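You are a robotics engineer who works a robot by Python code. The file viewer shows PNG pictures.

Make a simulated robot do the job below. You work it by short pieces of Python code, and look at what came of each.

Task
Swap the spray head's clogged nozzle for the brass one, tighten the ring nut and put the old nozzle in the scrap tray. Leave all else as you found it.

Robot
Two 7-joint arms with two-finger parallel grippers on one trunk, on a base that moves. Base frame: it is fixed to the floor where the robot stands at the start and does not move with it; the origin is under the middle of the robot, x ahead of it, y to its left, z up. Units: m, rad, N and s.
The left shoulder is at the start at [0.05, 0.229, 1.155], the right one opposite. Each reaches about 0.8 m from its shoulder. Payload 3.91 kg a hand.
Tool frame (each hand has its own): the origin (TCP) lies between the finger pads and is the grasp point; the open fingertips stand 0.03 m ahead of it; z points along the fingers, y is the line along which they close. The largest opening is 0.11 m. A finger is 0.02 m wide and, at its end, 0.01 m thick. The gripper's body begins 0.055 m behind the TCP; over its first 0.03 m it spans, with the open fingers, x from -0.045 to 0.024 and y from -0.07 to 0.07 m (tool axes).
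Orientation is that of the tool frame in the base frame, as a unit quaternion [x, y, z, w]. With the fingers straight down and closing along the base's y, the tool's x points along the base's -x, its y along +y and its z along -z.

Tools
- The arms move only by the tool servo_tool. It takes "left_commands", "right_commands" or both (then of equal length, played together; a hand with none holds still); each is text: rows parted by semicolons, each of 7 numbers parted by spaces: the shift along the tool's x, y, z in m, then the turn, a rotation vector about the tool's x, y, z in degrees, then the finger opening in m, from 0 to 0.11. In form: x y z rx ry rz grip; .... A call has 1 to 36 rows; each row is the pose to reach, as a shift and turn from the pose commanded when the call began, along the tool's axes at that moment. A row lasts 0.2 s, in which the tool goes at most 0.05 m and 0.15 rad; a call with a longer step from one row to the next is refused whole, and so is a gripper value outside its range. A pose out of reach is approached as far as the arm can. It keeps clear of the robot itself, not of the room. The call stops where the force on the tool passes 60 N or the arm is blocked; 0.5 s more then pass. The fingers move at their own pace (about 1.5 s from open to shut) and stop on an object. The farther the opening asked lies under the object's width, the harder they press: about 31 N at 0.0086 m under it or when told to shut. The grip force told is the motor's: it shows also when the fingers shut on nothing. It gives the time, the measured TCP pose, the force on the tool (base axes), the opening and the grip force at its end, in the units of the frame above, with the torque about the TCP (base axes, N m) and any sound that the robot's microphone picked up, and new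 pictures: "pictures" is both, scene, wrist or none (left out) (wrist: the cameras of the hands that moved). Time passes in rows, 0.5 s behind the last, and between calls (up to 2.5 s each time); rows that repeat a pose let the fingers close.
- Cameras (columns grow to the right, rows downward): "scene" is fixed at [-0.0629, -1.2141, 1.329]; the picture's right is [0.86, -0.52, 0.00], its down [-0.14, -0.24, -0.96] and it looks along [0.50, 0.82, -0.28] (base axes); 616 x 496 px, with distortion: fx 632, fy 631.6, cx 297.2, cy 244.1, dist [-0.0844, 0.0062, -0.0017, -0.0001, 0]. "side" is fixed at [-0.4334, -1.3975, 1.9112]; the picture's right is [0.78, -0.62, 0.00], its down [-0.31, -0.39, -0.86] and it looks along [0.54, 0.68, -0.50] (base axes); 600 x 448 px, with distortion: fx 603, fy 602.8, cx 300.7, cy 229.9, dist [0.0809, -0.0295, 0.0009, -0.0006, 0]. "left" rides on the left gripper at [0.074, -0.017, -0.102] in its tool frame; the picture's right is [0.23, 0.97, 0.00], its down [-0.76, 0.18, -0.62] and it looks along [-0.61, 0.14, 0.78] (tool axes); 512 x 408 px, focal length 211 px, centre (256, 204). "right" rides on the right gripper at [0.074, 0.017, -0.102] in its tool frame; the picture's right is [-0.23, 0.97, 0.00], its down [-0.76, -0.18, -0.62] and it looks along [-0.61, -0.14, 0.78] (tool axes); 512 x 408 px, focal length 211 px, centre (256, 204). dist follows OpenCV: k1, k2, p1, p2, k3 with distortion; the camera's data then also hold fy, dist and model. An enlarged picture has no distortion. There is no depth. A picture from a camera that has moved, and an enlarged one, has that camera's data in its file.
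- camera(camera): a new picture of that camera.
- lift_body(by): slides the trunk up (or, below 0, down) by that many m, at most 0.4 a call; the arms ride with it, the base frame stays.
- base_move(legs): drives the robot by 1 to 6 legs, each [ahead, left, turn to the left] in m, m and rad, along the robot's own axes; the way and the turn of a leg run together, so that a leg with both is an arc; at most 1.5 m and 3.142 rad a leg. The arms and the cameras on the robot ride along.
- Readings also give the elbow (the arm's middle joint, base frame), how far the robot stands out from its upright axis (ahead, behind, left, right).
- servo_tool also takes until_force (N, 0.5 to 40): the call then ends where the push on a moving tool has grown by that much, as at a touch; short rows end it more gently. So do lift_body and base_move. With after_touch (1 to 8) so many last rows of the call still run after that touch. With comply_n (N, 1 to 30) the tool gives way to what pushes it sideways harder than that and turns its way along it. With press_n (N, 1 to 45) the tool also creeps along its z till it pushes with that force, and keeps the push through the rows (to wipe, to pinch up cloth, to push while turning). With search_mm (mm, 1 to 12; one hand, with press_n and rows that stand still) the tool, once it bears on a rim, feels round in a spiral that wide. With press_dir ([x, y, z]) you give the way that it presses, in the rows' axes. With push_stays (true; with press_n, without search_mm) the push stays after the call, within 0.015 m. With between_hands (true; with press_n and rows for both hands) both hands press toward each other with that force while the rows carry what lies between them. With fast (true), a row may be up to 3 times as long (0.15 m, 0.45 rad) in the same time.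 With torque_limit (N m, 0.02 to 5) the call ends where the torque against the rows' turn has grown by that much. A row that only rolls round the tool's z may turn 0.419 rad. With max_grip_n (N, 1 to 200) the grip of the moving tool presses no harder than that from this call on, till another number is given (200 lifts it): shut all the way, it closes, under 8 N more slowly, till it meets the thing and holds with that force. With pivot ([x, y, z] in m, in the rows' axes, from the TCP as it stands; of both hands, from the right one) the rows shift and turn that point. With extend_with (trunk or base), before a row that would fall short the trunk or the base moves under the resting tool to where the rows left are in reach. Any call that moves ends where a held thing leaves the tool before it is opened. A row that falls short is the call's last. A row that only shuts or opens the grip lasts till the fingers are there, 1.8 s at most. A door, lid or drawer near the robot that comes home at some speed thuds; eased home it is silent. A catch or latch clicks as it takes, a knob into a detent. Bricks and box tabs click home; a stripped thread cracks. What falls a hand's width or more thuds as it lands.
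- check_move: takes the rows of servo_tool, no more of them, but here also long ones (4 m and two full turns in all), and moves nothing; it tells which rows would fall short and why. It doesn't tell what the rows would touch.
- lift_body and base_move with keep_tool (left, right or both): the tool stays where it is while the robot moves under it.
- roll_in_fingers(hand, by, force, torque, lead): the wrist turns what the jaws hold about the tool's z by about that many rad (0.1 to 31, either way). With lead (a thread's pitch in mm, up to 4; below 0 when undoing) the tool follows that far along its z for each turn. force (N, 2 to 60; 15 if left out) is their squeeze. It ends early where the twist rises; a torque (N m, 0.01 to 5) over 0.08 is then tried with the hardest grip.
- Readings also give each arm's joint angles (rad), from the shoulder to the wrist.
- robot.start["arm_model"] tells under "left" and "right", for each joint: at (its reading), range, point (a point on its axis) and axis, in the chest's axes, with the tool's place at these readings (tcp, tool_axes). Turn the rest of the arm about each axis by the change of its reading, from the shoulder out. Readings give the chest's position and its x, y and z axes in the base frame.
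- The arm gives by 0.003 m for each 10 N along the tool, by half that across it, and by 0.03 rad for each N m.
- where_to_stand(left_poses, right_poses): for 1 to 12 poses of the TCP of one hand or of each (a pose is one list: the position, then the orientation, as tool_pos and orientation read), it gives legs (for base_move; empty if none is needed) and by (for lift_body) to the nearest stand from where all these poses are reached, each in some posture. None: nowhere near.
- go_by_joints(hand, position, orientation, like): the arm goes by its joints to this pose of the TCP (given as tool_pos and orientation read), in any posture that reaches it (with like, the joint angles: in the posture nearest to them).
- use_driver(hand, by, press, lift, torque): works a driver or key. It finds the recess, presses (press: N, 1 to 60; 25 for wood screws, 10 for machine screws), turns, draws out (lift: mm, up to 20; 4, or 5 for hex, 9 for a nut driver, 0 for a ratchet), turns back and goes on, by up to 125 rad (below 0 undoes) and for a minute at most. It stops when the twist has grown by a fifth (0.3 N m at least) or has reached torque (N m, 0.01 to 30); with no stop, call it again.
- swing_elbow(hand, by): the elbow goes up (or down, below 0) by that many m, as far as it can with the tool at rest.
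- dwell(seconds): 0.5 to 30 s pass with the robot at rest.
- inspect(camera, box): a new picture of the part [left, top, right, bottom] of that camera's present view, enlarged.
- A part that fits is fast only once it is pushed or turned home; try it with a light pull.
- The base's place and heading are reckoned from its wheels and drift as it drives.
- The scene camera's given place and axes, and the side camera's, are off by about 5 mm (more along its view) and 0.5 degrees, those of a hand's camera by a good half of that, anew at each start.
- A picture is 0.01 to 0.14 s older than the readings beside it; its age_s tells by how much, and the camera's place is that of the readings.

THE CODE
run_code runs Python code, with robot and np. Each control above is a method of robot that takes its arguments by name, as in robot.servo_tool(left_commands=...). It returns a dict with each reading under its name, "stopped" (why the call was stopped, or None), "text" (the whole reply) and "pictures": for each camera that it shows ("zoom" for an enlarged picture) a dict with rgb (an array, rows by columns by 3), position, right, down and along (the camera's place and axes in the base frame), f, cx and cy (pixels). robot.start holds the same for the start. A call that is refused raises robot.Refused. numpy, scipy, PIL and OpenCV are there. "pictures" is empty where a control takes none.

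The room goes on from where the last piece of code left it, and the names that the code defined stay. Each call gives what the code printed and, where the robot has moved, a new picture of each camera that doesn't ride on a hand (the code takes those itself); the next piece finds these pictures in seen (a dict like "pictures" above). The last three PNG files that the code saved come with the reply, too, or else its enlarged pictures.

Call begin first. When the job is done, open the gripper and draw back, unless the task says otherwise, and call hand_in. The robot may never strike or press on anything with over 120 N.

Request:
begin()

```text
The code runs in /workdir/runs/start0.
t: 0.0
left_tool_pos: [0.4066, 0.0968, 1.0911]
left_orientation: [0.0, 1.0, -0.001, 0.001]
left_wrist_force: [-0.2, -0.5, 0.4]
left_torque: [0.03, -0.02, -0.01]
left_gripper_width: 0.1102
left_grasp_force: 0.1
left_joint angles: [1.742, 0.55, -1.368, 1.848, -1.346, 1.808, -1.801]
left_elbow: [0.3203, 0.3715, 1.2072]
right_tool_pos: [0.386, -0.2836, 1.043]
right_orientation: [-0.001, 1.0, 0.001, 0.0]
right_wrist_force: [0.3, 0.7, 0.2]
right_torque: [0.0, -0.01, -0.01]
right_gripper_width: 0.11
right_grasp_force: 0.0
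right_joint angles: [-0.456, 2.313, 0.429, 2.053, -1.021, 1.168, -2.445]
right_elbow: [0.1601, -0.453, 1.341]
trunk travel left (down, up): [-0.375, 0.128]
robot x, y, heading: [-0.0, 0.0039, -0.005]
stands out: [0.45, 0.295, 0.436, 0.526]
chest position: [0.0001, 0.0003, 1.1538]
chest axes: [[1.0, 0.0, 0.0], [0.0, 1.0, 0.0], [0.0, 0.0, 1.0]]
at 0 s; pictures: scene, side
```

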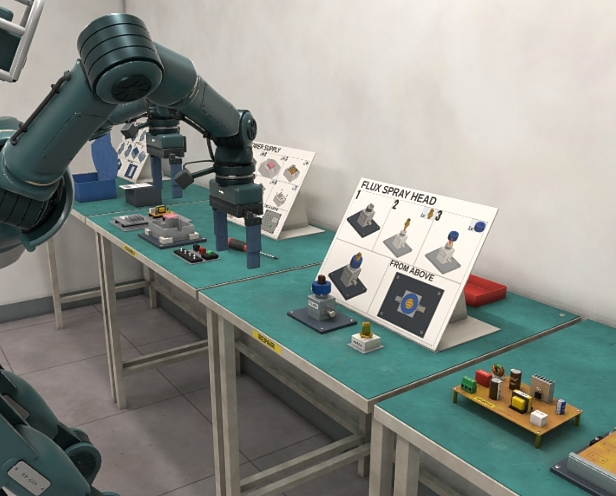

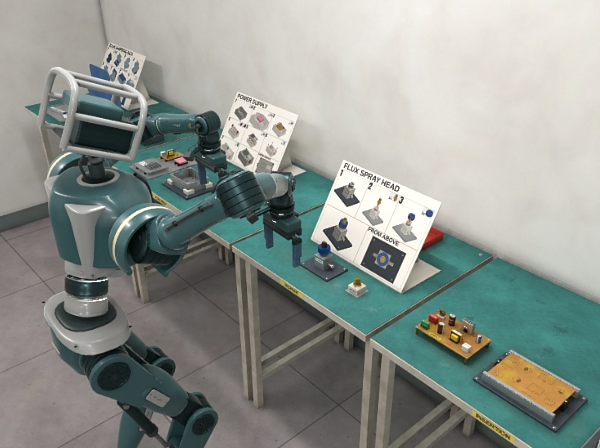

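```python
from PIL import Image
def save(p,name,scale=1):
    im=Image.fromarray(np.asarray(p['rgb']).astype(np.uint8))
    if scale!=1: im=im.resize((int(im.width*scale),int(im.height*scale)),Image.LANCZOS)
    im.save(name)
r=robot.inspect(camera='scene',box=[315,170,505,355]); save(r['pictures']['zoom'],'a.png'); print(r['text'])
r=robot.inspect(camera='scene',box=[280,260,400,360]); save(r['pictures']['zoom'],'b.png')
r=robot.inspect(camera='side',box=[280,150,480,310]); save(r['pictures']['zoom'],'c.png')
print({k:v for k,v in r['pictures']['zoom'].items() if k!='rgb'})
print(robot.start['arm_model'])
```

```text
2.67 times; it has an f, cx and cy of its own
{'position': array([-0.4334, -1.3975,  1.9112]), 'right': array([ 0.7824, -0.6228,  0.    ]), 'down': array([-0.3131, -0.3934, -0.8644]), 'along': array([ 0.5383,  0.6763, -0.5028]), 'f': 1686.2, 'cx': 79.7, 'cy': 223.1, 'age_s': 0.045}
{'left': {'at': [1.74166, 0.5503, -1.36747, 1.84778, -1.34495, 1.80816, -1.80153], 'range': [[-1.15192, 2.96706], [-0.40143, 2.56563], [-2.56563, 2.56563], [0.03491, 2.51327], [-2.86234, 2.86234], [-2.00713, 2.00713], [-3.00197, 3.00197]], 'point': [[0.05, 0.1646, 0.0], [0.05, 0.229, 0.0], [0.1281, 0.2776, 0.0135], [0.3198, 0.3744, 0.0506], [0.3599, 0.2891, 0.0776], [0.4054, 0.0961, 0.1256], [0.4054, 0.0961, 0.0706]], 'axis': [[0.0, -1.0, 0.0], [-0.17, 0.0, 0.9855], [-0.8399, -0.523, -0.1449], [0.2705, -0.1721, -0.9472], [-0.2228, 0.946, -0.2354], [0.9734, 0.2292, 0.0], [0.0, 0.0003, 1.0]], 'slides': [False, False, False, False, False, False, False], 'tcp': [0.4054, 0.0961, -0.0644], 'tool_axes': [[-1.0, -0.0006, 0.0], [-0.0006, 1.0, -0.0003], [0.0, -0.0003, -1.0]]}, 'right': {'at': [-0.45553, 2.31326, 0.42935, 2.05251, -1.02119, 1.16832, -2.44433], 'range': [[-1.15192, 2.96706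], [-0.40143, 2.56563], [-2.56563, 2.56563], [0.03491, 2.51327], [-2.86234, 2.86234], [-2.00713, 2.00713], [-3.00197, 3.00197]], 'point': [[0.05, -0.1646, 0.0], [0.05, -0.229, 0.0], [0.0777, -0.2975, 0.0565], [0.1612, -0.4518, 0.1857], [0.243, -0.4055, 0.1577], [0.3869, -0.285, 0.0778], [0.3869, -0.285, 0.0228]], 'axis': [[0.0, -1.0, 0.0], [-0.8981, 0.0, 0.4399], [0.2974, -0.7369, 0.6071], [-0.0792, 0.6147, 0.7848], [0.7054, 0.5908, -0.3916], [-0.642, 0.7667, 0.0003], [-0.0001, 0.0003, -1.0]], 'slides': [False, False, False, False, False, False, False], 'tcp': [0.3869, -0.2849, -0.1122], 'tool_axes': [[-1.0, 0.0001, 0.0001], [0.0001, 1.0, 0.0003], [-0.0001, 0.0003, -1.0]]}}
at 0 s; pictures: a.png, b.png, c.png
```

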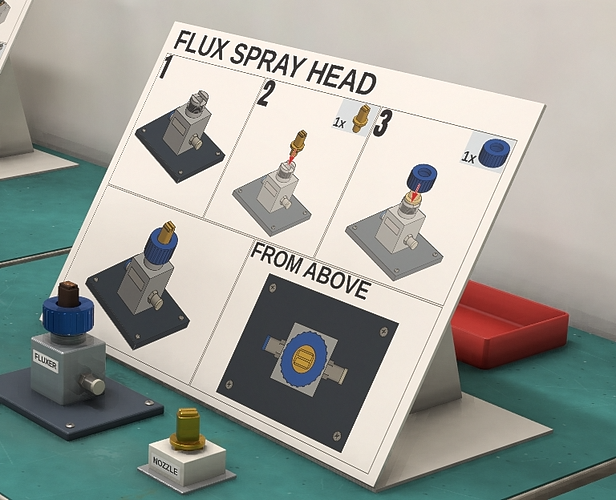

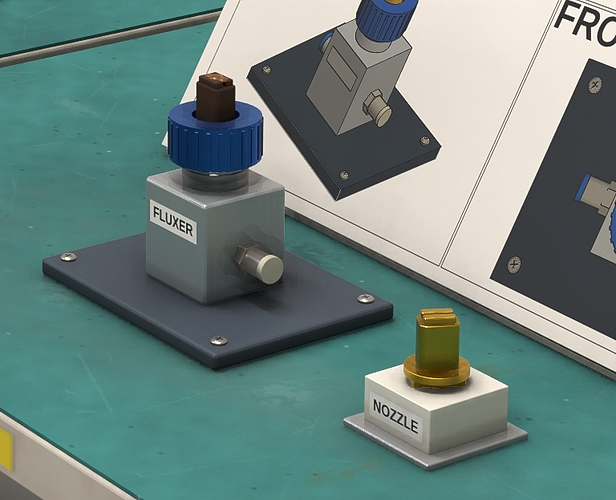

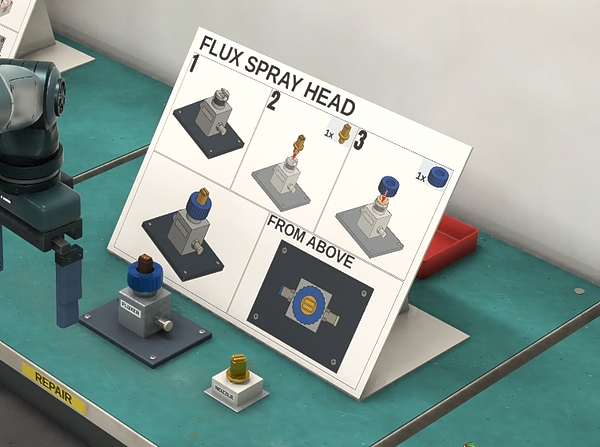

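```python
r=robot.inspect(camera='scene',box=[345,185,445,265]); save(r['pictures']['zoom'],'a.png',1.5)
r=robot.inspect(camera='scene',box=[370,260,460,345]); save(r['pictures']['zoom'],'b.png',1.5)
r=robot.camera(camera='right'); save(r['pictures']['right'],'c.png',2)
print({k:v for k,v in r['pictures']['right'].items() if k!='rgb'})
print(robot.start.keys())
```

```text
{'position': array([ 0.3121, -0.2676,  1.1458]), 'right': array([2.268e-01, 9.739e-01, 7.000e-04]), 'down': array([ 0.7617, -0.1778,  0.6232]), 'along': array([ 0.607 , -0.1407, -0.7821]), 'f': 210.6, 'cx': 256.0, 'cy': 204.0, 'age_s': 0.05}
dict_keys(['stopped', 'text', 't', 'left_tool_pos', 'left_orientation', 'left_wrist_force', 'left_torque', 'left_gripper_width', 'left_grasp_force', 'left_joint angles', 'left_elbow', 'right_tool_pos', 'right_orientation', 'right_wrist_force', 'right_torque', 'right_gripper_width', 'right_grasp_force', 'right_joint angles', 'right_elbow', 'trunk travel left (down, up)', 'robot x, y, heading', 'stands out', 'chest position', 'chest axes', 'pictures', 'arm_model'])
at 0 s; pictures: a.png, b.png, c.png
```

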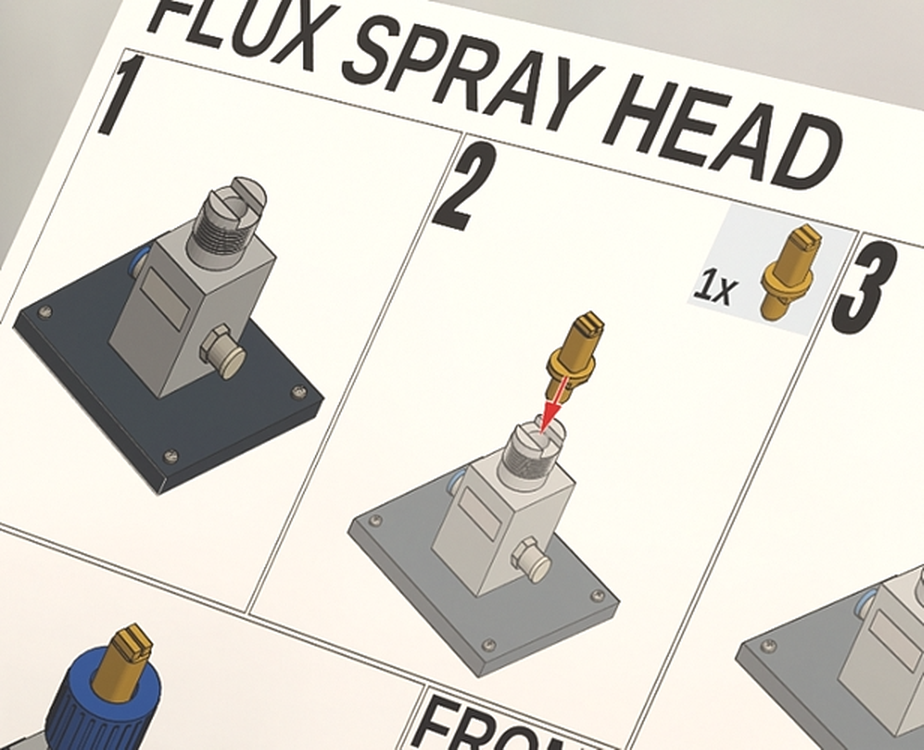

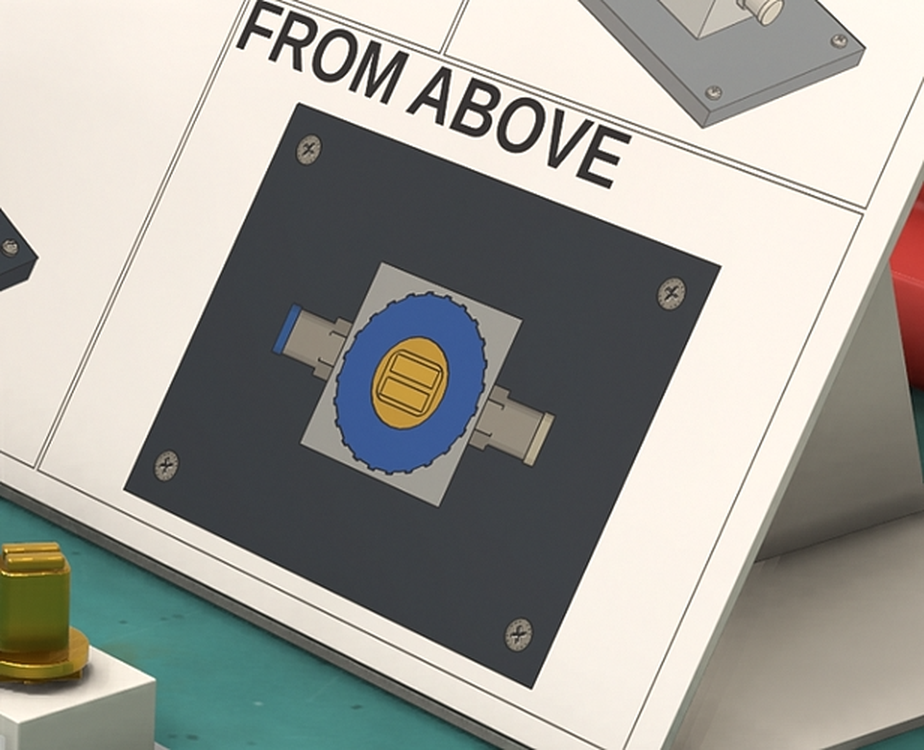

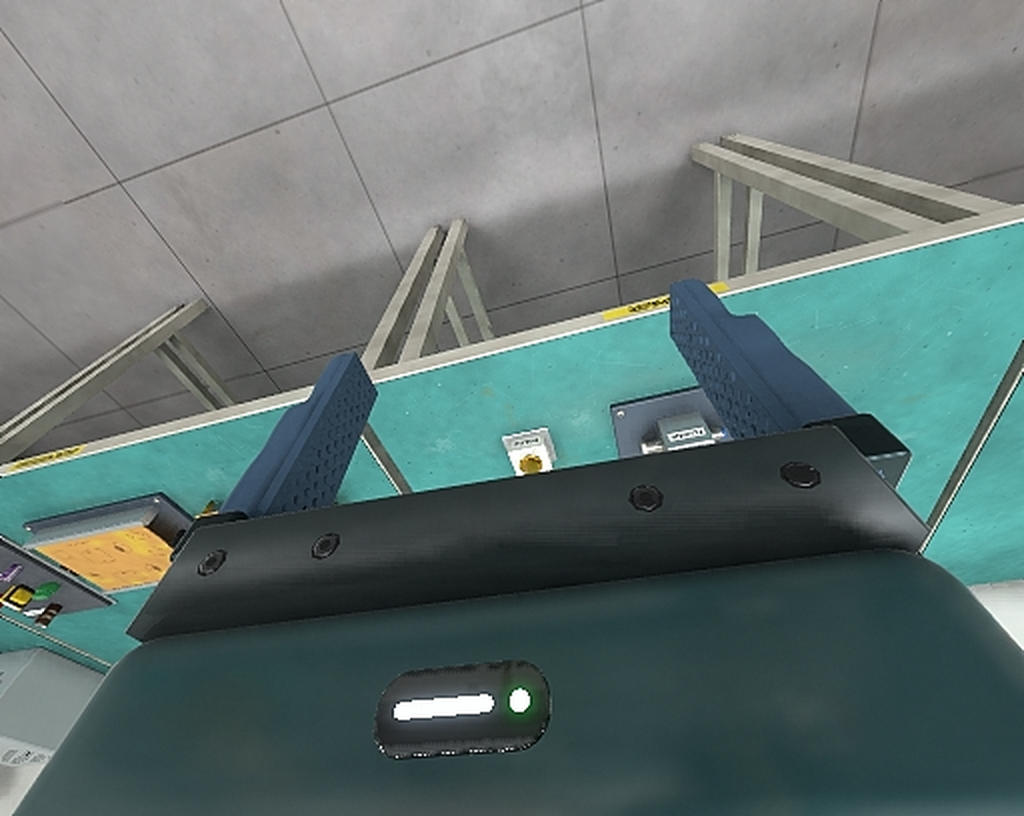

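```python
import cv2
from scipy.spatial.transform import Rotation as R
def ray(p,u,v):
    if p.get('dist') is not None:
        K=np.array([[p['f'],0,p['cx']],[0,p.get('fy',p['f']),p['cy']],[0,0,1]])
        x,y=cv2.undistortPoints(np.array([[[u,v]]],float),K,np.array(p['dist'],float))[0,0]
    else:
        x=(u-p['cx'])/p['f']; y=(v-p['cy'])/p['f']
    d=np.array(p['along'])+x*np.array(p['right'])+y*np.array(p['down'])
    return np.array(p['position'],float),d/np.linalg.norm(d)
def tri(*obs):
    A=np.zeros((3,3));b=np.zeros(3);rs=[]
    for p,u,v in obs:
        o,d=ray(p,u,v);M=np.eye(3)-np.outer(d,d);A+=M;b+=M@o;rs.append((o,M))
    X=np.linalg.solve(A,b)
    return X.round(4),[round(float(np.linalg.norm(M@(X-o))),4) for o,M in rs]
def onz(p,u,v,z):
    o,d=ray(p,u,v);return (o+d*(z-o[2])/d[2]).round(4)
def proj(p,X):
    d=np.array(X)-np.array(p['position']);z=d@np.array(p['along'])
    return np.array([p['cx']+p['f']*(d@np.array(p['right']))/z,p['cy']+p['f']*(d@np.array(p['down']))/z])
def zoom(cam,box,name=None,scale=1):
    p=robot.inspect(camera=cam,box=[int(x) for x in box])['pictures']['zoom']
    if name: save(p,name,scale)
    return p
S1=zoom('scene',[280,260,400,360],'a.png')
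D1=zoom('side',[290,225,390,305],'b.png')
D2=zoom('side',[390,190,510,280],'c.png')
print(S1['rgb'].shape,D1['rgb'].shape)
print({k:v for k,v in robot.start['pictures']['scene'].items() if k!='rgb'})
```

```text
(500, 616, 3) (447, 600, 3)
{'position': array([-0.0629, -1.2141,  1.329 ]), 'right': array([ 0.857 , -0.5153,  0.    ]), 'down': array([-0.1425, -0.2371, -0.961 ]), 'along': array([ 0.4952,  0.8236, -0.2766]), 'f': 632.0, 'cx': 297.2, 'cy': 244.1, 'fy': 631.6, 'dist': array([-0.0844,  0.0062, -0.0017, -0.0001,  0.    ]), 'model': 'radial', 'age_s': 0.073}
at 0 s; pictures: a.png, b.png, c.png
```

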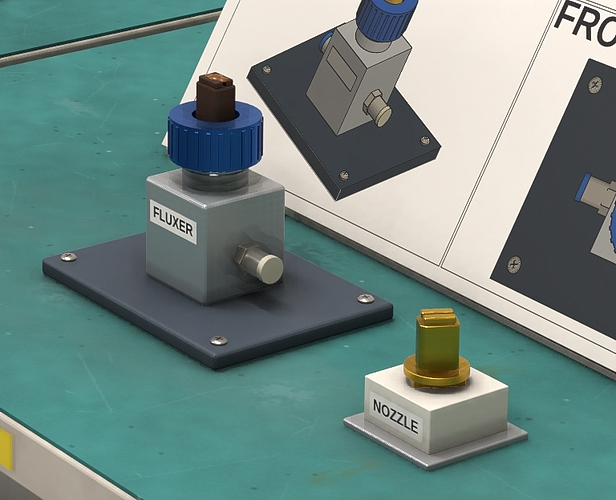

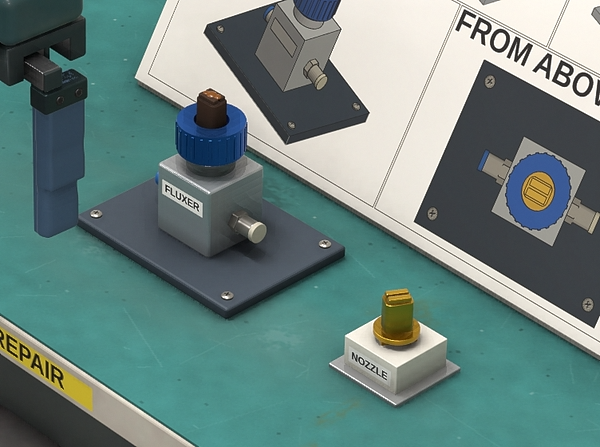

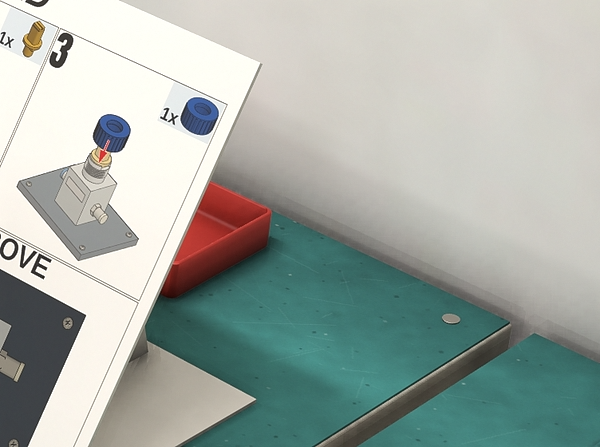

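```python
pts={'old top':((215,78),(211,95)),'new top':((437,314),(398,294)),'screwL':((68,257),(96,213)),'screwF':((219,340),(227,295)),'screwR':((366,298),(325,243)),
'plug':((270,269),(258,233)),'holder corner top':((430,412),(395,367)),'holder base':((429,466),(395,404))}
for k,(a,b) in pts.items(): print(k,tri((S1,*a),(D1,*b)))
SC=robot.start['pictures']['scene'];SD=robot.start['pictures']['side']
for k,(a,b) in {'card TL':((361,177),(344,160)),'card TR':((498,207),(442,202)),'card BR':((434,352),(401,293)),'tray':((507,286),(444,232)),'foot':((500,329),(441,270)),'table FR':((371,401),(365,335)),'table FL':((197,291),(231,244)),'table BR':((581,317),(492,255))}.items(): print(k,tri((SC,*a),(SD,*b)))
```

```text
old top (array([ 0.6595, -0.1325,  0.8884]), [0.0099, 0.0099])
new top (array([ 0.6614, -0.2925,  0.8349]), [0.0095, 0.0095])
screwL (array([ 0.6149, -0.0815,  0.7971]), [0.0106, 0.0106])
screwF (array([ 0.6224, -0.1935,  0.7962]), [0.0098, 0.0098])
screwR (array([ 0.7054, -0.1851,  0.7937]), [0.0099, 0.0099])
plug (array([ 0.661 , -0.1752,  0.8136]), [0.01, 0.01])
holder corner top (array([ 0.6437, -0.3119,  0.804 ]), [0.0089, 0.0089])
holder base (array([ 0.6387, -0.3188,  0.7849]), [0.0089, 0.0089])
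card TL (array([0.886 , 0.0346, 1.0588]), [0.0115, 0.0115])
card TR (array([ 0.9155, -0.3799,  1.0563]), [0.0086, 0.0086])
card BR (array([ 0.7678, -0.3801,  0.7793]), [0.01, 0.01])
tray (array([ 1.1402, -0.2375,  0.8029]), [0.0092, 0.0092])
foot (array([ 0.9767, -0.3653,  0.7733]), [0.0096, 0.0096])
table FR (array([ 0.5529, -0.4488,  0.7675]), [0.0057, 0.0057])
table FL (array([0.4957, 0.1804, 0.7885]), [0.0131, 0.0131])
table BR (array([ 1.2114, -0.4019,  0.7605]), [0.0059, 0.0059])
at 0 s; pictures: none, as the robot has not moved
```

```python
last={'r':robot.start}
def upd(r):
    last['r']=r; return r
def pose(h):
    r=last['r']; return np.array(r[h+'_tool_pos'],float),R.from_quat(r[h+'_orientation'])
def Rdown(yaw=0,tilt=0):
    # yaw about base z (deg); tilt: fingers lean toward tool -x (forward at yaw 0)
    return R.from_euler('z',yaw,degrees=True)*R.from_euler('y',-tilt,degrees=True)*R.from_quat([0,1,0,0])
def rows_to(h,P,Q=None,grip=None,step=0.03,astep=0.12,hold=0,start=None):
    p,q=start if start else pose(h)
    if Q is None: Q=q
    d=q.inv().apply(np.array(P,float)-p); rv=(q.inv()*Q).as_rotvec()
    n=max(1,int(np.ceil(max(np.linalg.norm(d)/step,np.linalg.norm(rv)/astep))))
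    g=G[h] if grip is None else grip
    rows=[[*(d*i/n),*np.degrees(rv*i/n),g] for i in range(1,n+1)]
    rows+= [rows[-1]]*hold
    return rows
def txt(rows): return '; '.join(' '.join('%.5f'%x for x in r) for r in rows)
G={'left':0.11,'right':0.11}
def show(r,h='right'):
    q=R.from_quat(r[h+'_orientation'])
    m=q.as_matrix()
    print('t',r['t'],'stop',r['stopped'],'pos',r[h+'_tool_pos'],'yaw %.1f'%np.degrees(np.arctan2(-m[0,1],m[1,1])),'zax',m[:,2].round(3),'F',r[h+'_wrist_force'],'T',r[h+'_torque'],'w',r[h+'_gripper_width'],'gf',r[h+'_grasp_force'])
    for l in r['text'].split('\n'):
        if any(k in l.lower() for k in ['sound','short','heard','slip','left the']): print('   !',l)
def move(h,P,Q=None,grip=None,step=0.03,astep=0.12,hold=0,quiet=False,**kw):
    rows=rows_to(h,P,Q,grip,step,astep,hold)
    assert len(rows)<=36,len(rows)
    if grip is not None: G[h]=grip
    r=upd(robot.servo_tool(**{h+'_commands':txt(rows)},**kw))
    if not quiet: show(r,h)
    return r
def chk(h,P,Q=None):
    rows=rows_to(h,P,Q,None,0.05,0.15)
    if len(rows)>36: rows=rows_to(h,P,Q,None,0.1,0.3)
    print(robot.check_move(**{h+'_commands':txt(rows)})['text'])
def cam(c,name=None,scale=2):
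    p=robot.camera(camera=c)['pictures'][c]
    if name: save(p,name,scale)
    return p
q=Rdown(0).as_quat().tolist()
print(robot.where_to_stand(right_poses=[[0.66,-0.13,0.86]+q,[0.66,-0.13,0.98]+q,[0.66,-0.29,0.81]+q])['text'])
print(robot.where_to_stand(right_poses=[[1.08,-0.17,0.85]+q])['text'])
print(robot.where_to_stand(right_poses=[[1.08,-0.17,0.85]+Rdown(0,30).as_quat().tolist()])['text'])
chk('right',[0.58,-0.2,1.0],Rdown(0))
cam('left','a.png');
```

```text
legs: [[0.15, 0.0, 0.0]]
by: 0.0
legs: [[0.3, -0.225, 0.0], [0.0, 0.0, 1.571]]
by: -0.1
legs: [[0.3, -0.15, 0.0], [0.0, 0.0, 1.571]]
by: 0.0
right hand would fall short: row 5 (row 5: joint 1, 2 at its end (1 is at the shoulder); short by 0.041 m and 0.0 rad; another posture of the arm reaches the last pose; with extend_with the robot looks for a place from which the rows are in reach)
at 0 s; pictures: scene, side, a.png
```

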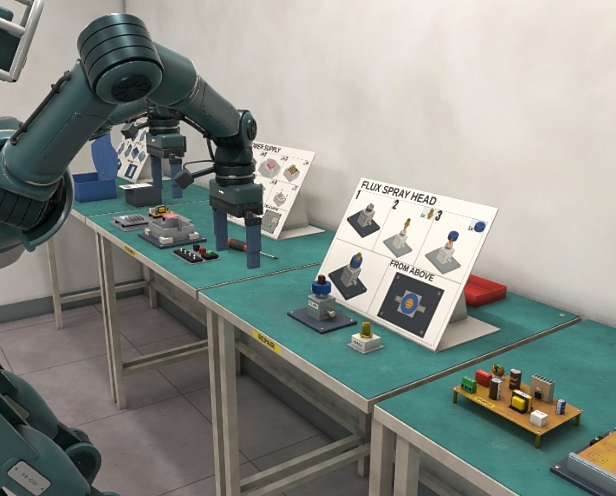

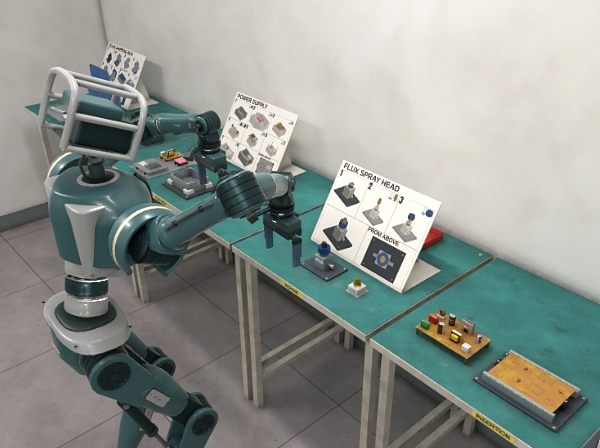

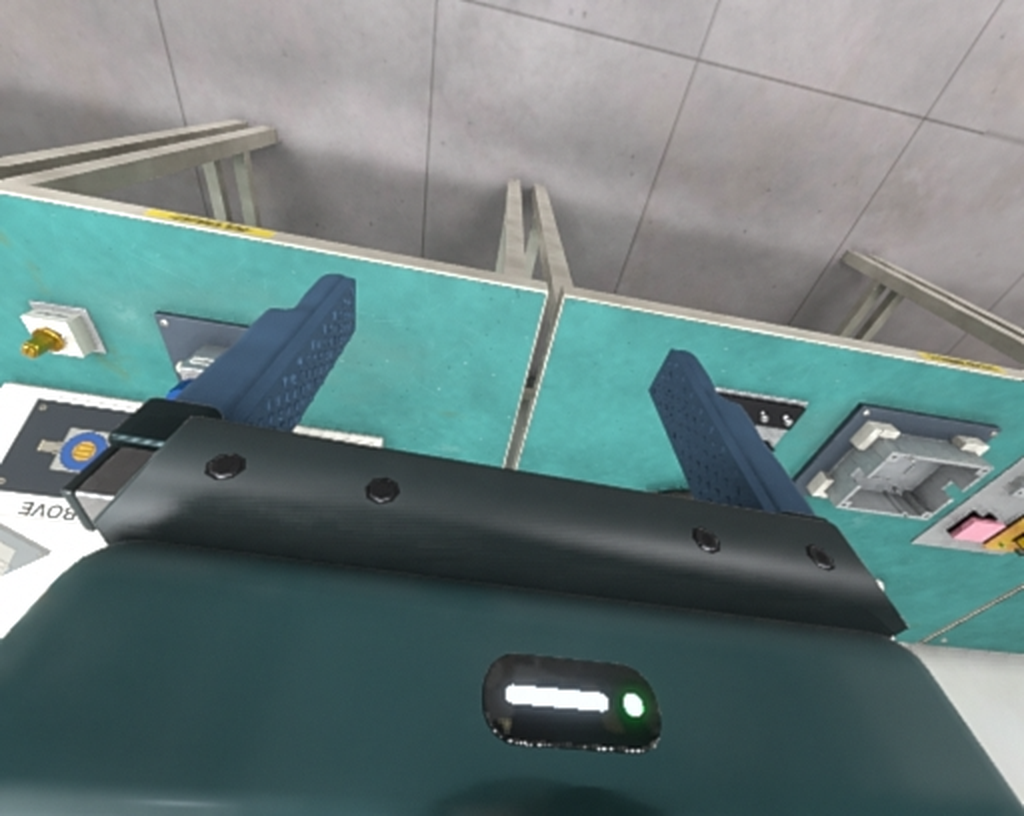

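```python
r=upd(robot.base_move(legs=[[0.15,0,0]])); print(r['text'])
H0=cam('right','a.png');
```

```text
t: 1.7
left_tool_pos: [0.5545, 0.095, 1.0908]
left_orientation: [0.001, 1.0, -0.001, 0.0]
left_wrist_force: [0.0, 0.2, 0.3]
left_torque: [-0.01, 0.0, -0.04]
left_gripper_width: 0.1102
left_grasp_force: 0.0
left_joint angles: [1.742, 0.55, -1.368, 1.848, -1.346, 1.808, -1.801]
left_elbow: [0.4683, 0.3751, 1.2082]
right_tool_pos: [0.5348, -0.2862, 1.0429]
right_orientation: [0.003, 1.0, 0.0, 0.0]
right_wrist_force: [0.4, 0.4, -1.0]
right_torque: [0.02, 0.05, 0.02]
right_gripper_width: 0.11
right_grasp_force: 0.2
right_joint angles: [-0.456, 2.314, 0.429, 2.053, -1.021, 1.168, -2.443]
right_elbow: [0.3088, -0.452, 1.3396]
trunk travel left (down, up): [-0.375, 0.128]
robot x, y, heading: [0.1474, 0.0012, 0.0]
stands out: [0.451, 0.295, 0.436, 0.526]
chest position: [0.148, 0.0006, 1.1554]
chest axes: [[1.0, -0.0037, -0.0004], [0.0037, 1.0, 0.0], [0.0004, 0.0, 1.0]]
at 2 s; pictures: scene, side, a.png
```

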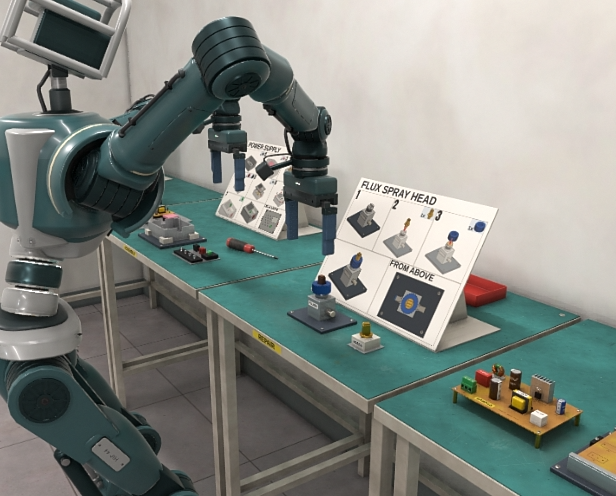

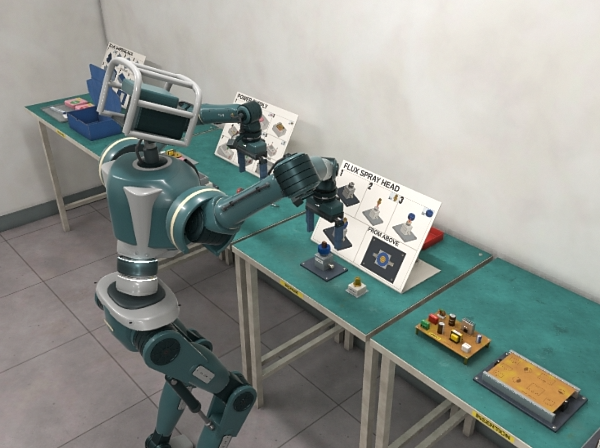

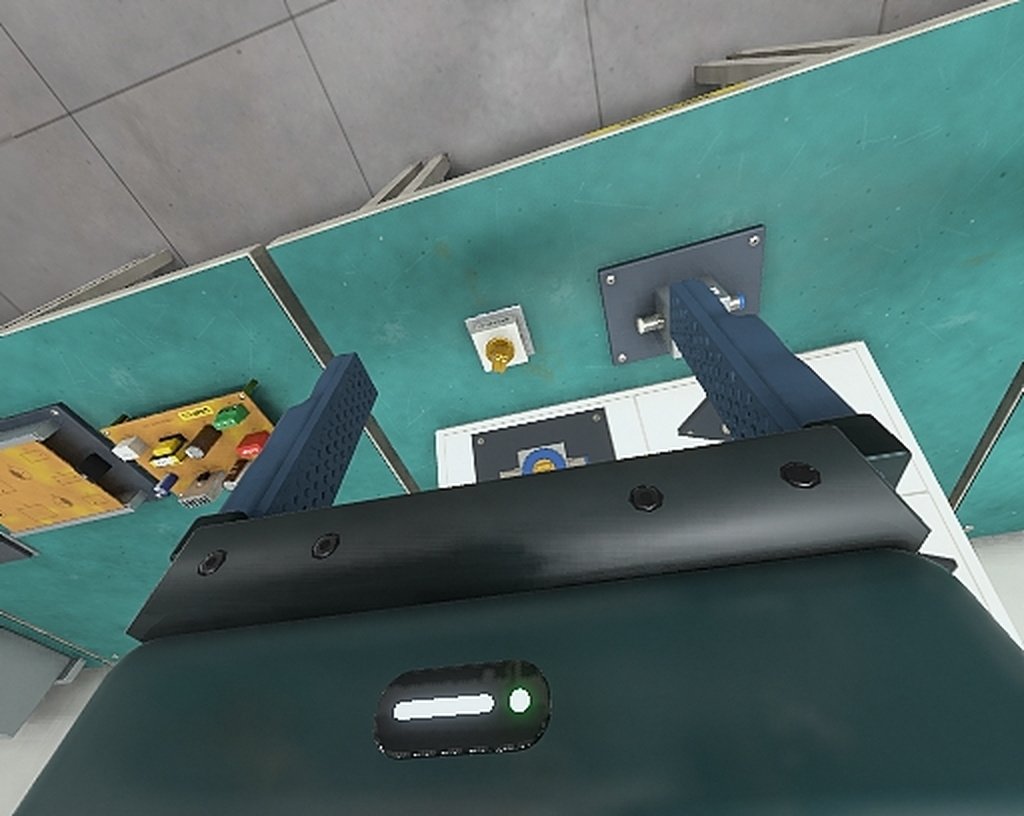

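```python
AM=robot.start['arm_model']
def fk(h,q,chest=None,cax=None):
    m=AM[h]; r=last['r']
    chest=np.array(r['chest position']) if chest is None else np.array(chest)
    C=np.array(r['chest axes']).T if cax is None else cax
    Rm=np.eye(3);t=np.zeros(3);P=[]
    for i in range(7):
        a=np.array(m['axis'][i]);a=a/np.linalg.norm(a);p=np.array(m['point'][i])
        P.append(Rm@p+t)
        Ri=R.from_rotvec(a*(q[i]-m['at'][i])).as_matrix()
        t=Rm@(p-Ri@p)+t; Rm=Rm@Ri
    tcp=Rm@np.array(m['tcp'])+t; A=Rm@np.array(m['tool_axes']).T
    return chest+C@tcp,R.from_matrix(C@A),np.array([chest+C@x for x in P])
from scipy.optimize import least_squares
def ik(h,P,Q,q0,chest=None,cax=None,w=0.003,margin=0.05):
    rg=np.array(AM[h]['range']);lo=rg[:,0]+margin;hi=rg[:,1]-margin
    q0=np.clip(q0,lo+1e-3,hi-1e-3)
    def f(q):
        p,o,_=fk(h,q,chest,cax)
        return np.r_[p-P,0.2*(o*Q.inv()).as_rotvec(),w*(q-q0)]
    s=least_squares(f,q0,bounds=(lo,hi))
    return s.x,np.linalg.norm(f(s.x)[:6])
for h in ['left','right']:
    p,o,P=fk(h,last['r'][h+'_joint angles']);print(p,o.as_quat(),P.round(3))
chk('left',[0.72,0.1,1.25],Rdown(0,35))
chk('left',[0.8,0.1,1.22],Rdown(0,45))
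chk('right',[0.62,-0.14,1.0],Rdown(0))
chk('right',[0.66,-0.13,0.86],Rdown(0))
```

```text
[0.55384666 0.09515768 1.09078103] [1.37527279e-03 9.99998974e-01 1.65588960e-04 3.65823960e-04] [[0.199 0.165 1.155]
 [0.199 0.229 1.155]
 [0.277 0.278 1.169]
 [0.469 0.374 1.206]
 [0.509 0.288 1.233]
 [0.554 0.095 1.281]
 [0.554 0.095 1.226]]
[ 0.53359714 -0.28563937  1.04276873] [ 2.35359215e-03  9.99996983e-01 -8.34917341e-05 -6.98177914e-04] [[ 0.197 -0.164  1.155]
 [ 0.197 -0.229  1.155]
 [ 0.225 -0.297  1.212]
 [ 0.308 -0.452  1.341]
 [ 0.39  -0.406  1.313]
 [ 0.534 -0.286  1.233]
 [ 0.534 -0.286  1.178]]
every row is in reach
every row is in reach
right hand would fall short: row 4 (row 4: joint 1, 2 at its end (1 is at the shoulder); short by 0.005 m and 0.0 rad; another posture of the arm reaches the last pose; with extend_with the robot looks for a place from which the rows are in reach)
right hand would fall short: row 5, 6 (row 5: joint 1, 2 at its end (1 is at the shoulder); short by 0.045 m and 0.0 rad; another posture of the arm reaches the last pose; with extend_with the robot looks for a place from which the rows are in reach)
at 2 s; pictures: scene, side
```

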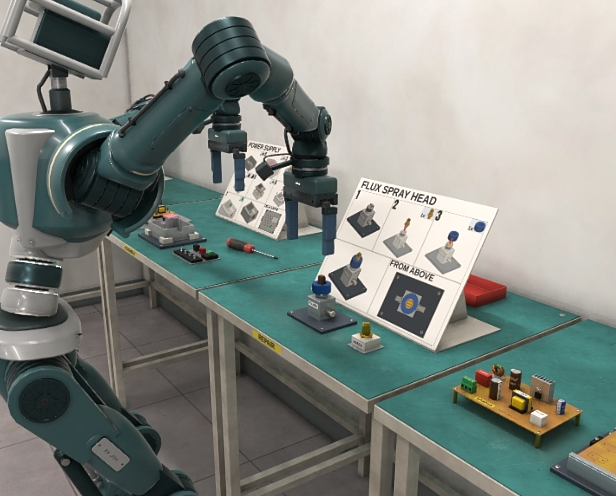

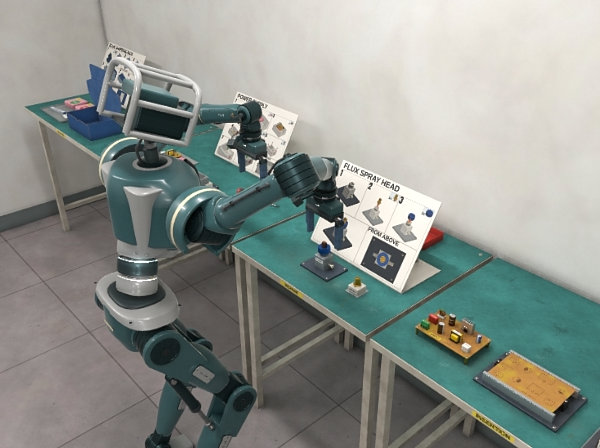

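```python
move('left',[0.66,0.16,1.25],Rdown(0,45))
Q=Rdown(-15,65)*R.from_euler('z',179,degrees=True)
for s in (1,-1):
    Qm=Rdown(0,45)*R.from_euler('z',90*s,degrees=True)
    print(s,ik('left',[0.66,0.16,1.25],Qm,last['r']['left_joint angles']))
print(last['r']['left_joint angles'])
cam('left','a.png');
```

```text
t 3.6 stop None pos [0.6635, 0.1588, 1.2518] yaw -0.2 zax [ 0.707  0.001 -0.707] F [-0.4, -0.1, 0.3] T [-0.05, 0.04, -0.02] w 0.1102 gf 0.0
1 (array([ 2.87723599,  0.40207332, -2.51563   ,  2.07233701, -1.76575271,
        0.75931907, -2.95197   ]), np.float64(0.06285985229794343))
-1 (array([ 1.88558688,  0.68494532, -1.19929822,  1.83175617, -1.90634713,
        1.71831643, -0.51421963]), np.float64(9.180608307038748e-05))
[2.004, 0.703, -1.349, 1.815, -1.834, 1.623, -2.07]
at 4 s; pictures: scene, side, a.png
```

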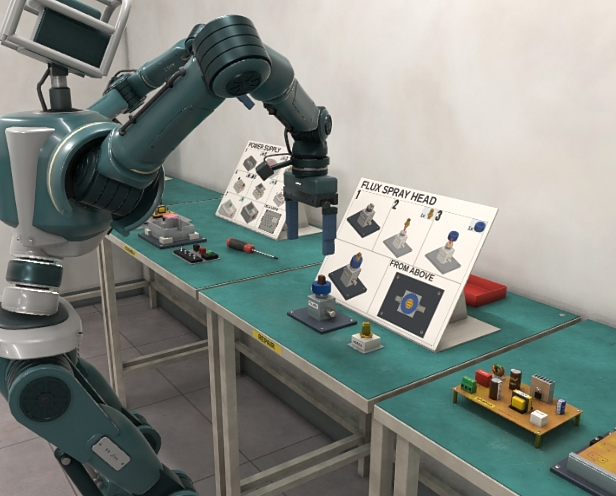

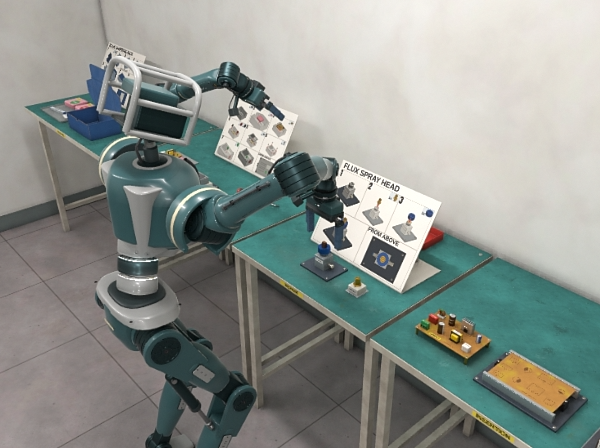

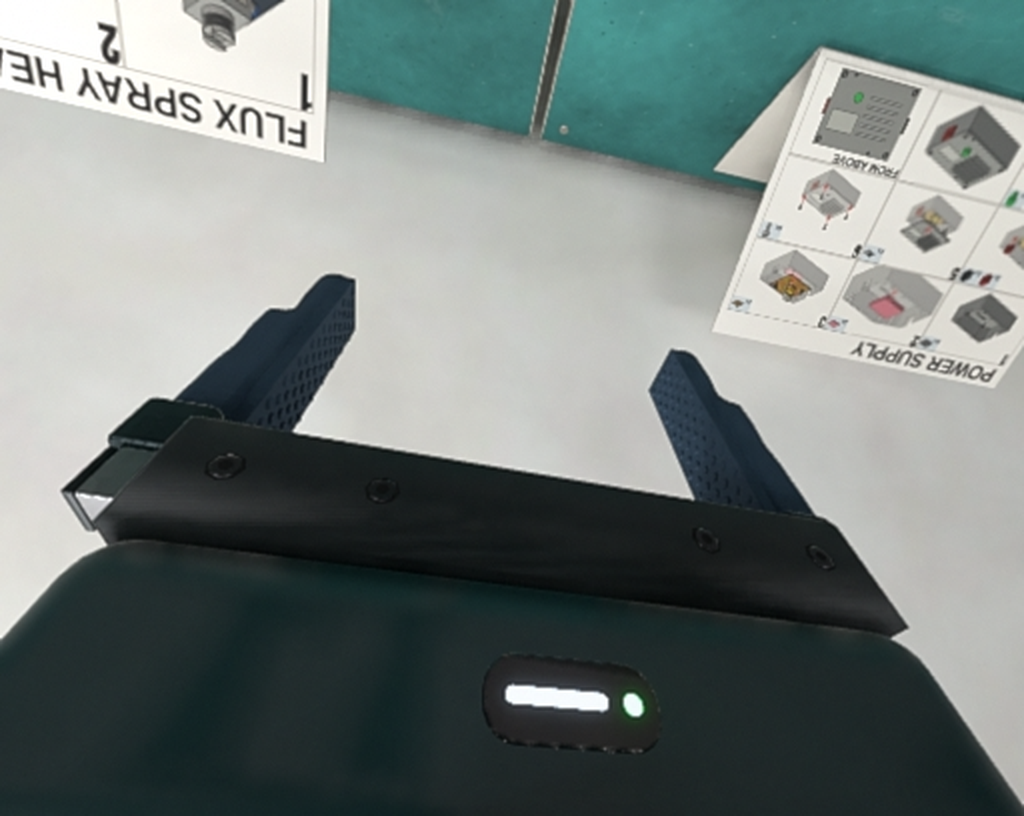

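```python
move('left',[0.72,0.17,1.25],Rdown(0,55)*R.from_euler('z',-90,degrees=True))
Q=Rdown(-10,65)*R.from_euler('z',-175,degrees=True)
chk('left',[0.92,0.17,1.2],Q)
move('left',[0.92,0.17,1.2],Q)
L1=cam('left','a.png');
```

```text
t 6.9 stop None pos [0.7176, 0.1718, 1.2484] yaw 90.1 zax [ 0.817 -0.001 -0.576] F [-0.7, -0.2, 0.1] T [0.04, -0.03, 0.01] w 0.1102 gf 0.1
every row is in reach
t 9.8 stop None pos [0.9219, 0.1686, 1.2006] yaw 168.0 zax [ 0.894 -0.159 -0.42 ] F [-0.1, 0.0, -1.4] T [0.05, -0.03, 0.03] w 0.1102 gf 0.1
at 10 s; pictures: scene, side, a.png
```

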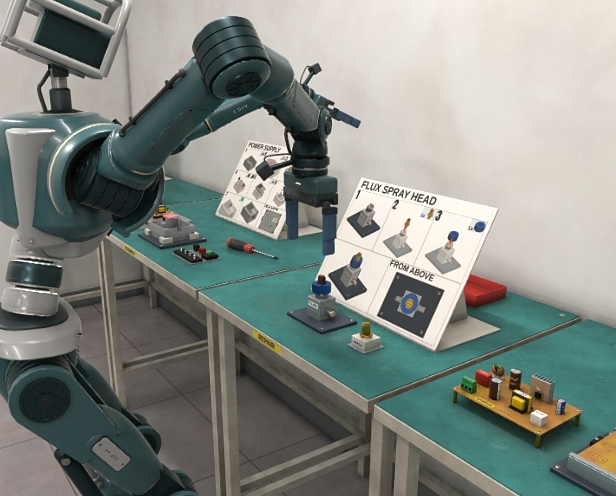

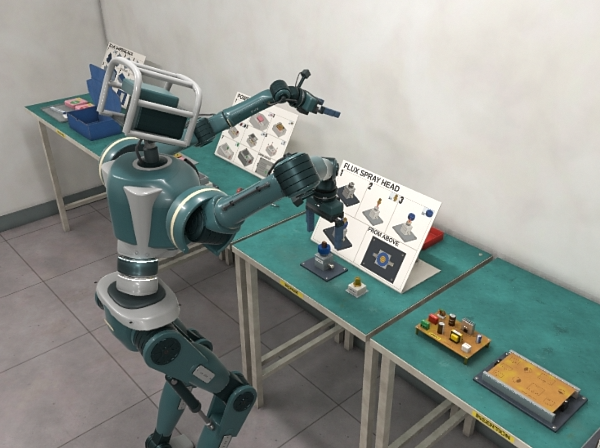

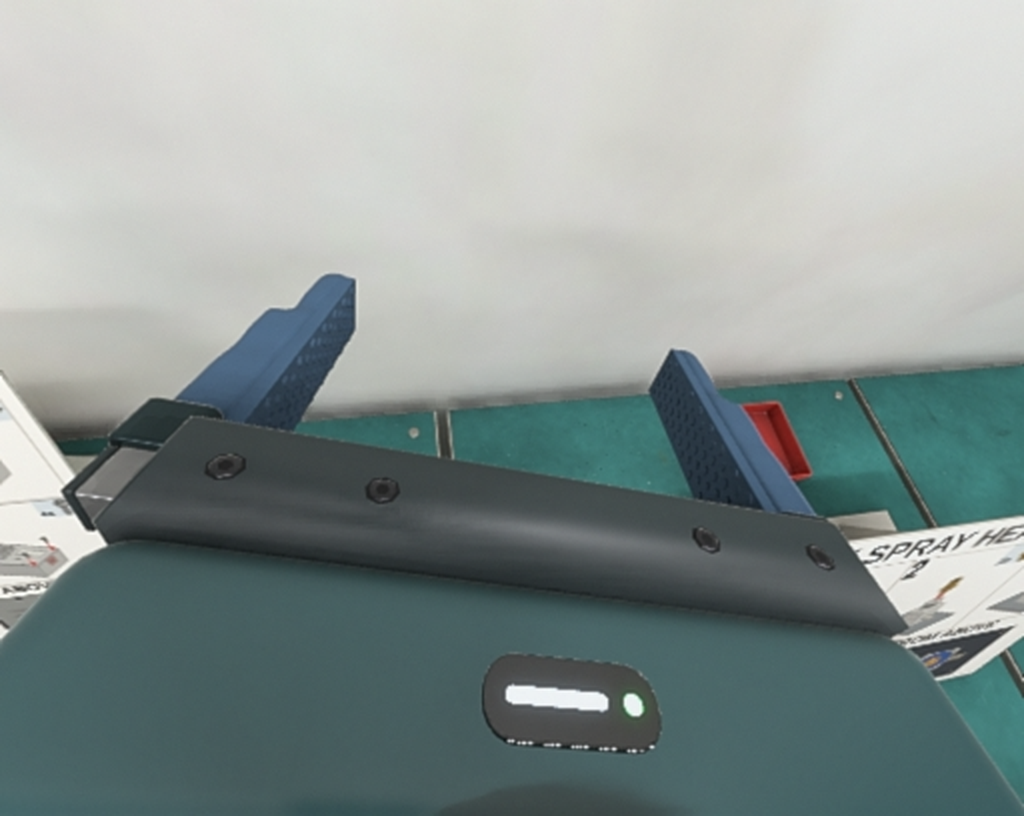

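```python
Q=Rdown(-35,50)*R.from_euler('z',-160,degrees=True)
chk('left',[0.89,0.10,1.17],Q)
move('left',[0.89,0.10,1.17],Q)
L2=cam('left','a.png');
u=proj(L2,[1.08,-0.15,0.79]);print(u)
L2z=zoom('left',[u[0]-80,u[1]-64,u[0]+80,u[1]+64],'b.png',2)
```

```text
every row is in reach
t 11.4 stop None pos [0.8881, 0.1014, 1.1702] yaw 131.6 zax [ 0.627 -0.437 -0.645] F [-0.1, -0.1, 0.9] T [0.03, 0.03, -0.04] w 0.1102 gf 0.1
[297.66221831 113.92754683]
at 11 s; pictures: scene, side, a.png, b.png
```

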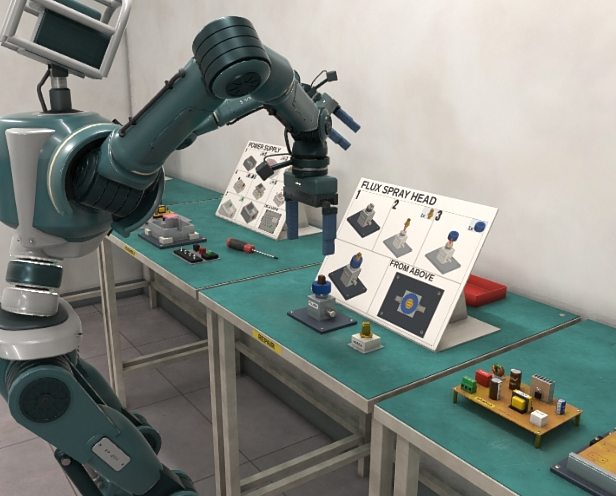

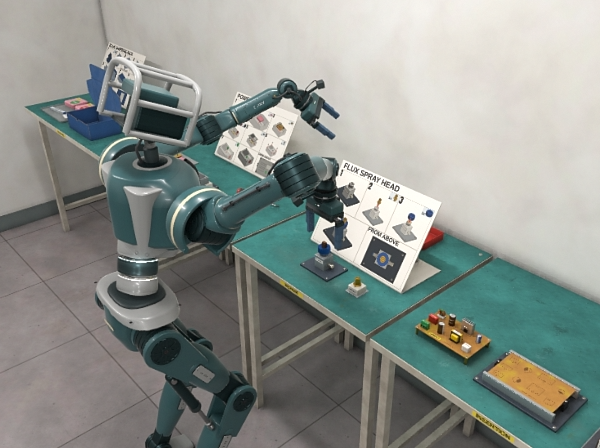

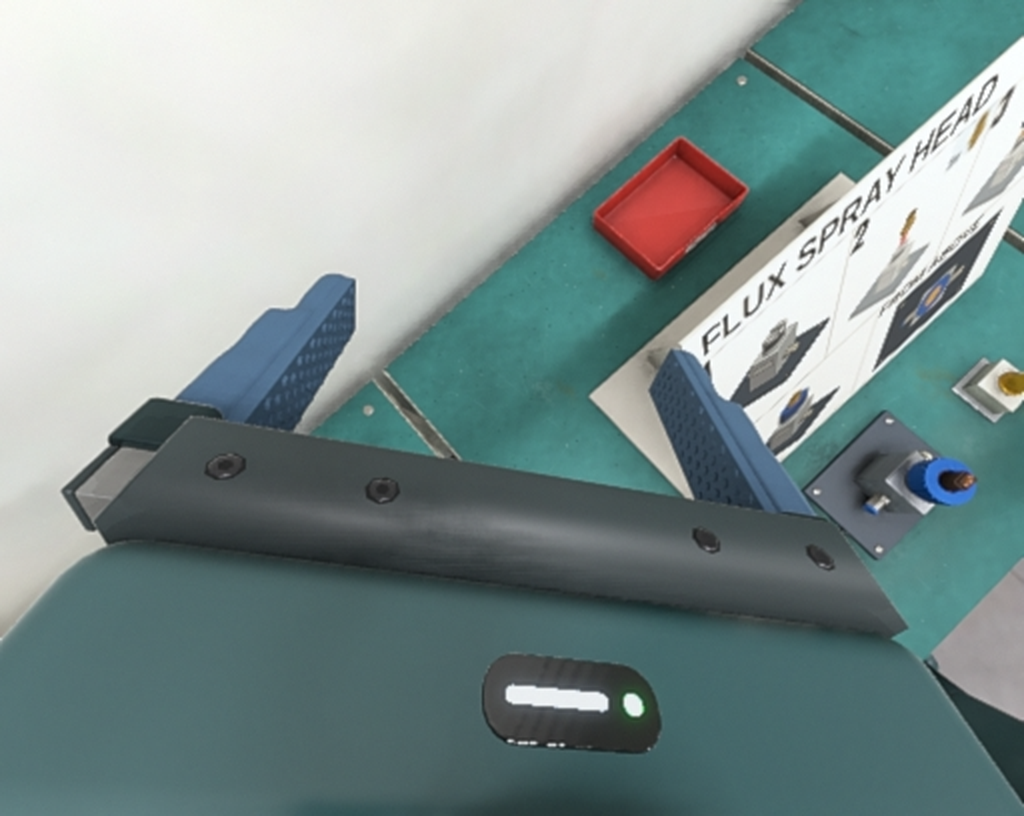

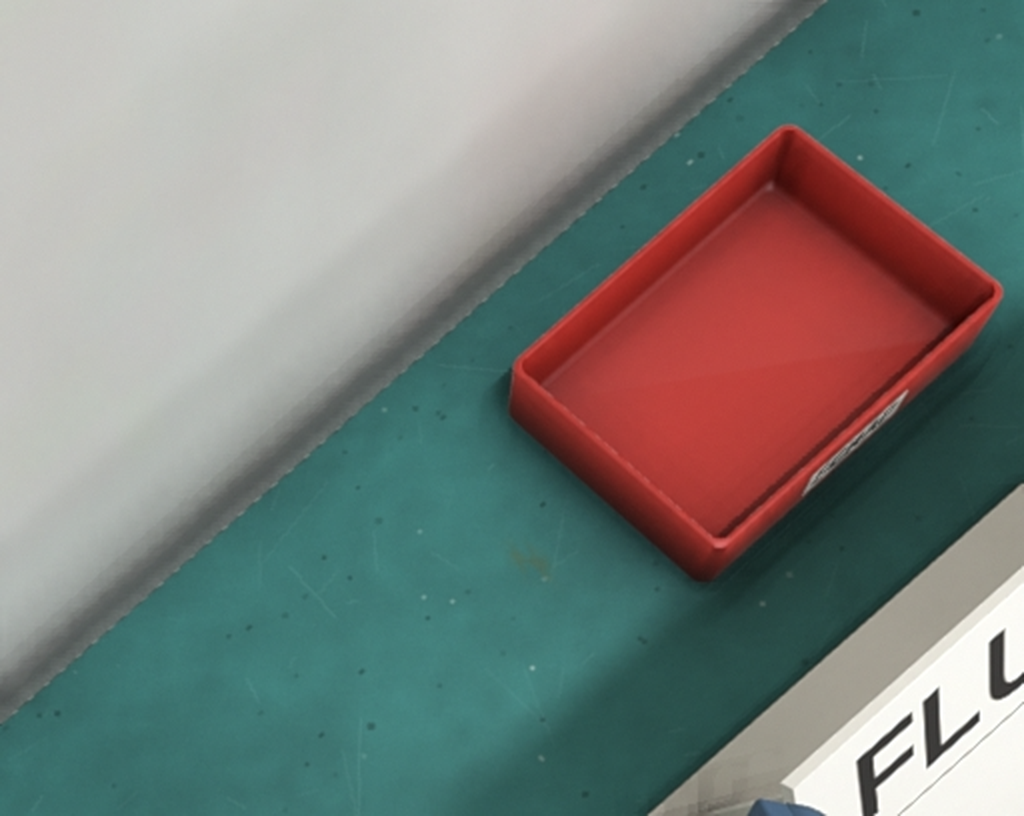

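```python
def h2(p,u,v,s=2): return (p,(u+.5)/s-.5,(v+.5)/s-.5)
print('screw FR',tri(h2(L2,888,421),h2(H0,622,358)))
print('screw NL',tri(h2(L2,879,549),h2(H0,754,240)))
print('new top',tri(h2(L2,1016,382),h2(H0,500,368)))
print('tray far right',tri(h2(L2,681,138),h2(L1,779,401),(SC,507,286)),tri(h2(L2,681,138),h2(L1,779,401)))
for uv in [(790,125),(1003,290),(722,545),(513,367)]: print(onz(*h2(L2z,*uv),0.81))
print('foot',onz(*h2(L2,590,397),0.78),onz(*h2(L2,840,172),0.78))
print('back edge',onz(*h2(L2,385,370),0.78),onz(*h2(L2,745,52),0.78))
print('card bottom',onz(*h2(H0,863,341),0.78),onz(*h2(H0,437,431),0.78))
print('front edge',onz(*h2(H0,272,248),0.78),onz(*h2(H0,1020,2),0.78))
u=proj(L2,[1.03,-0.17,0.80]);
zoom('left',[330,100,370,132],'a.png',2);
```

```text
screw FR (array([ 0.6859, -0.2165,  0.8032]), [0.0011, 0.0011])
screw NL (array([ 0.6015, -0.108 ,  0.8025]), [0.0003, 0.0003])
new top (array([ 0.6473, -0.3218,  0.8342]), [0.0056, 0.0056])
tray far right (array([ 1.0809, -0.2823,  0.832 ]), [0.0022, 0.0062, 0.0083]) (array([ 1.0823, -0.2817,  0.8372]), [0.0022, 0.0022])
[ 1.0932 -0.3048  0.81  ]
[ 0.9837 -0.3096  0.81  ]
[ 0.9772 -0.1587  0.81  ]
[ 1.0878 -0.1525  0.81  ]
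foot [0.9171 0.0036 0.78  ] [ 0.9313 -0.4341  0.78  ]
back edge [1.1178 0.1801 0.78  ] [ 1.1476 -0.488   0.78  ]
card bottom [0.7369 0.0176 0.78  ] [ 0.7524 -0.4286  0.78  ]
front edge [ 0.524  -0.4946  0.78  ] [0.4972 0.0474 0.78  ]
at 11 s; pictures: a.png
```

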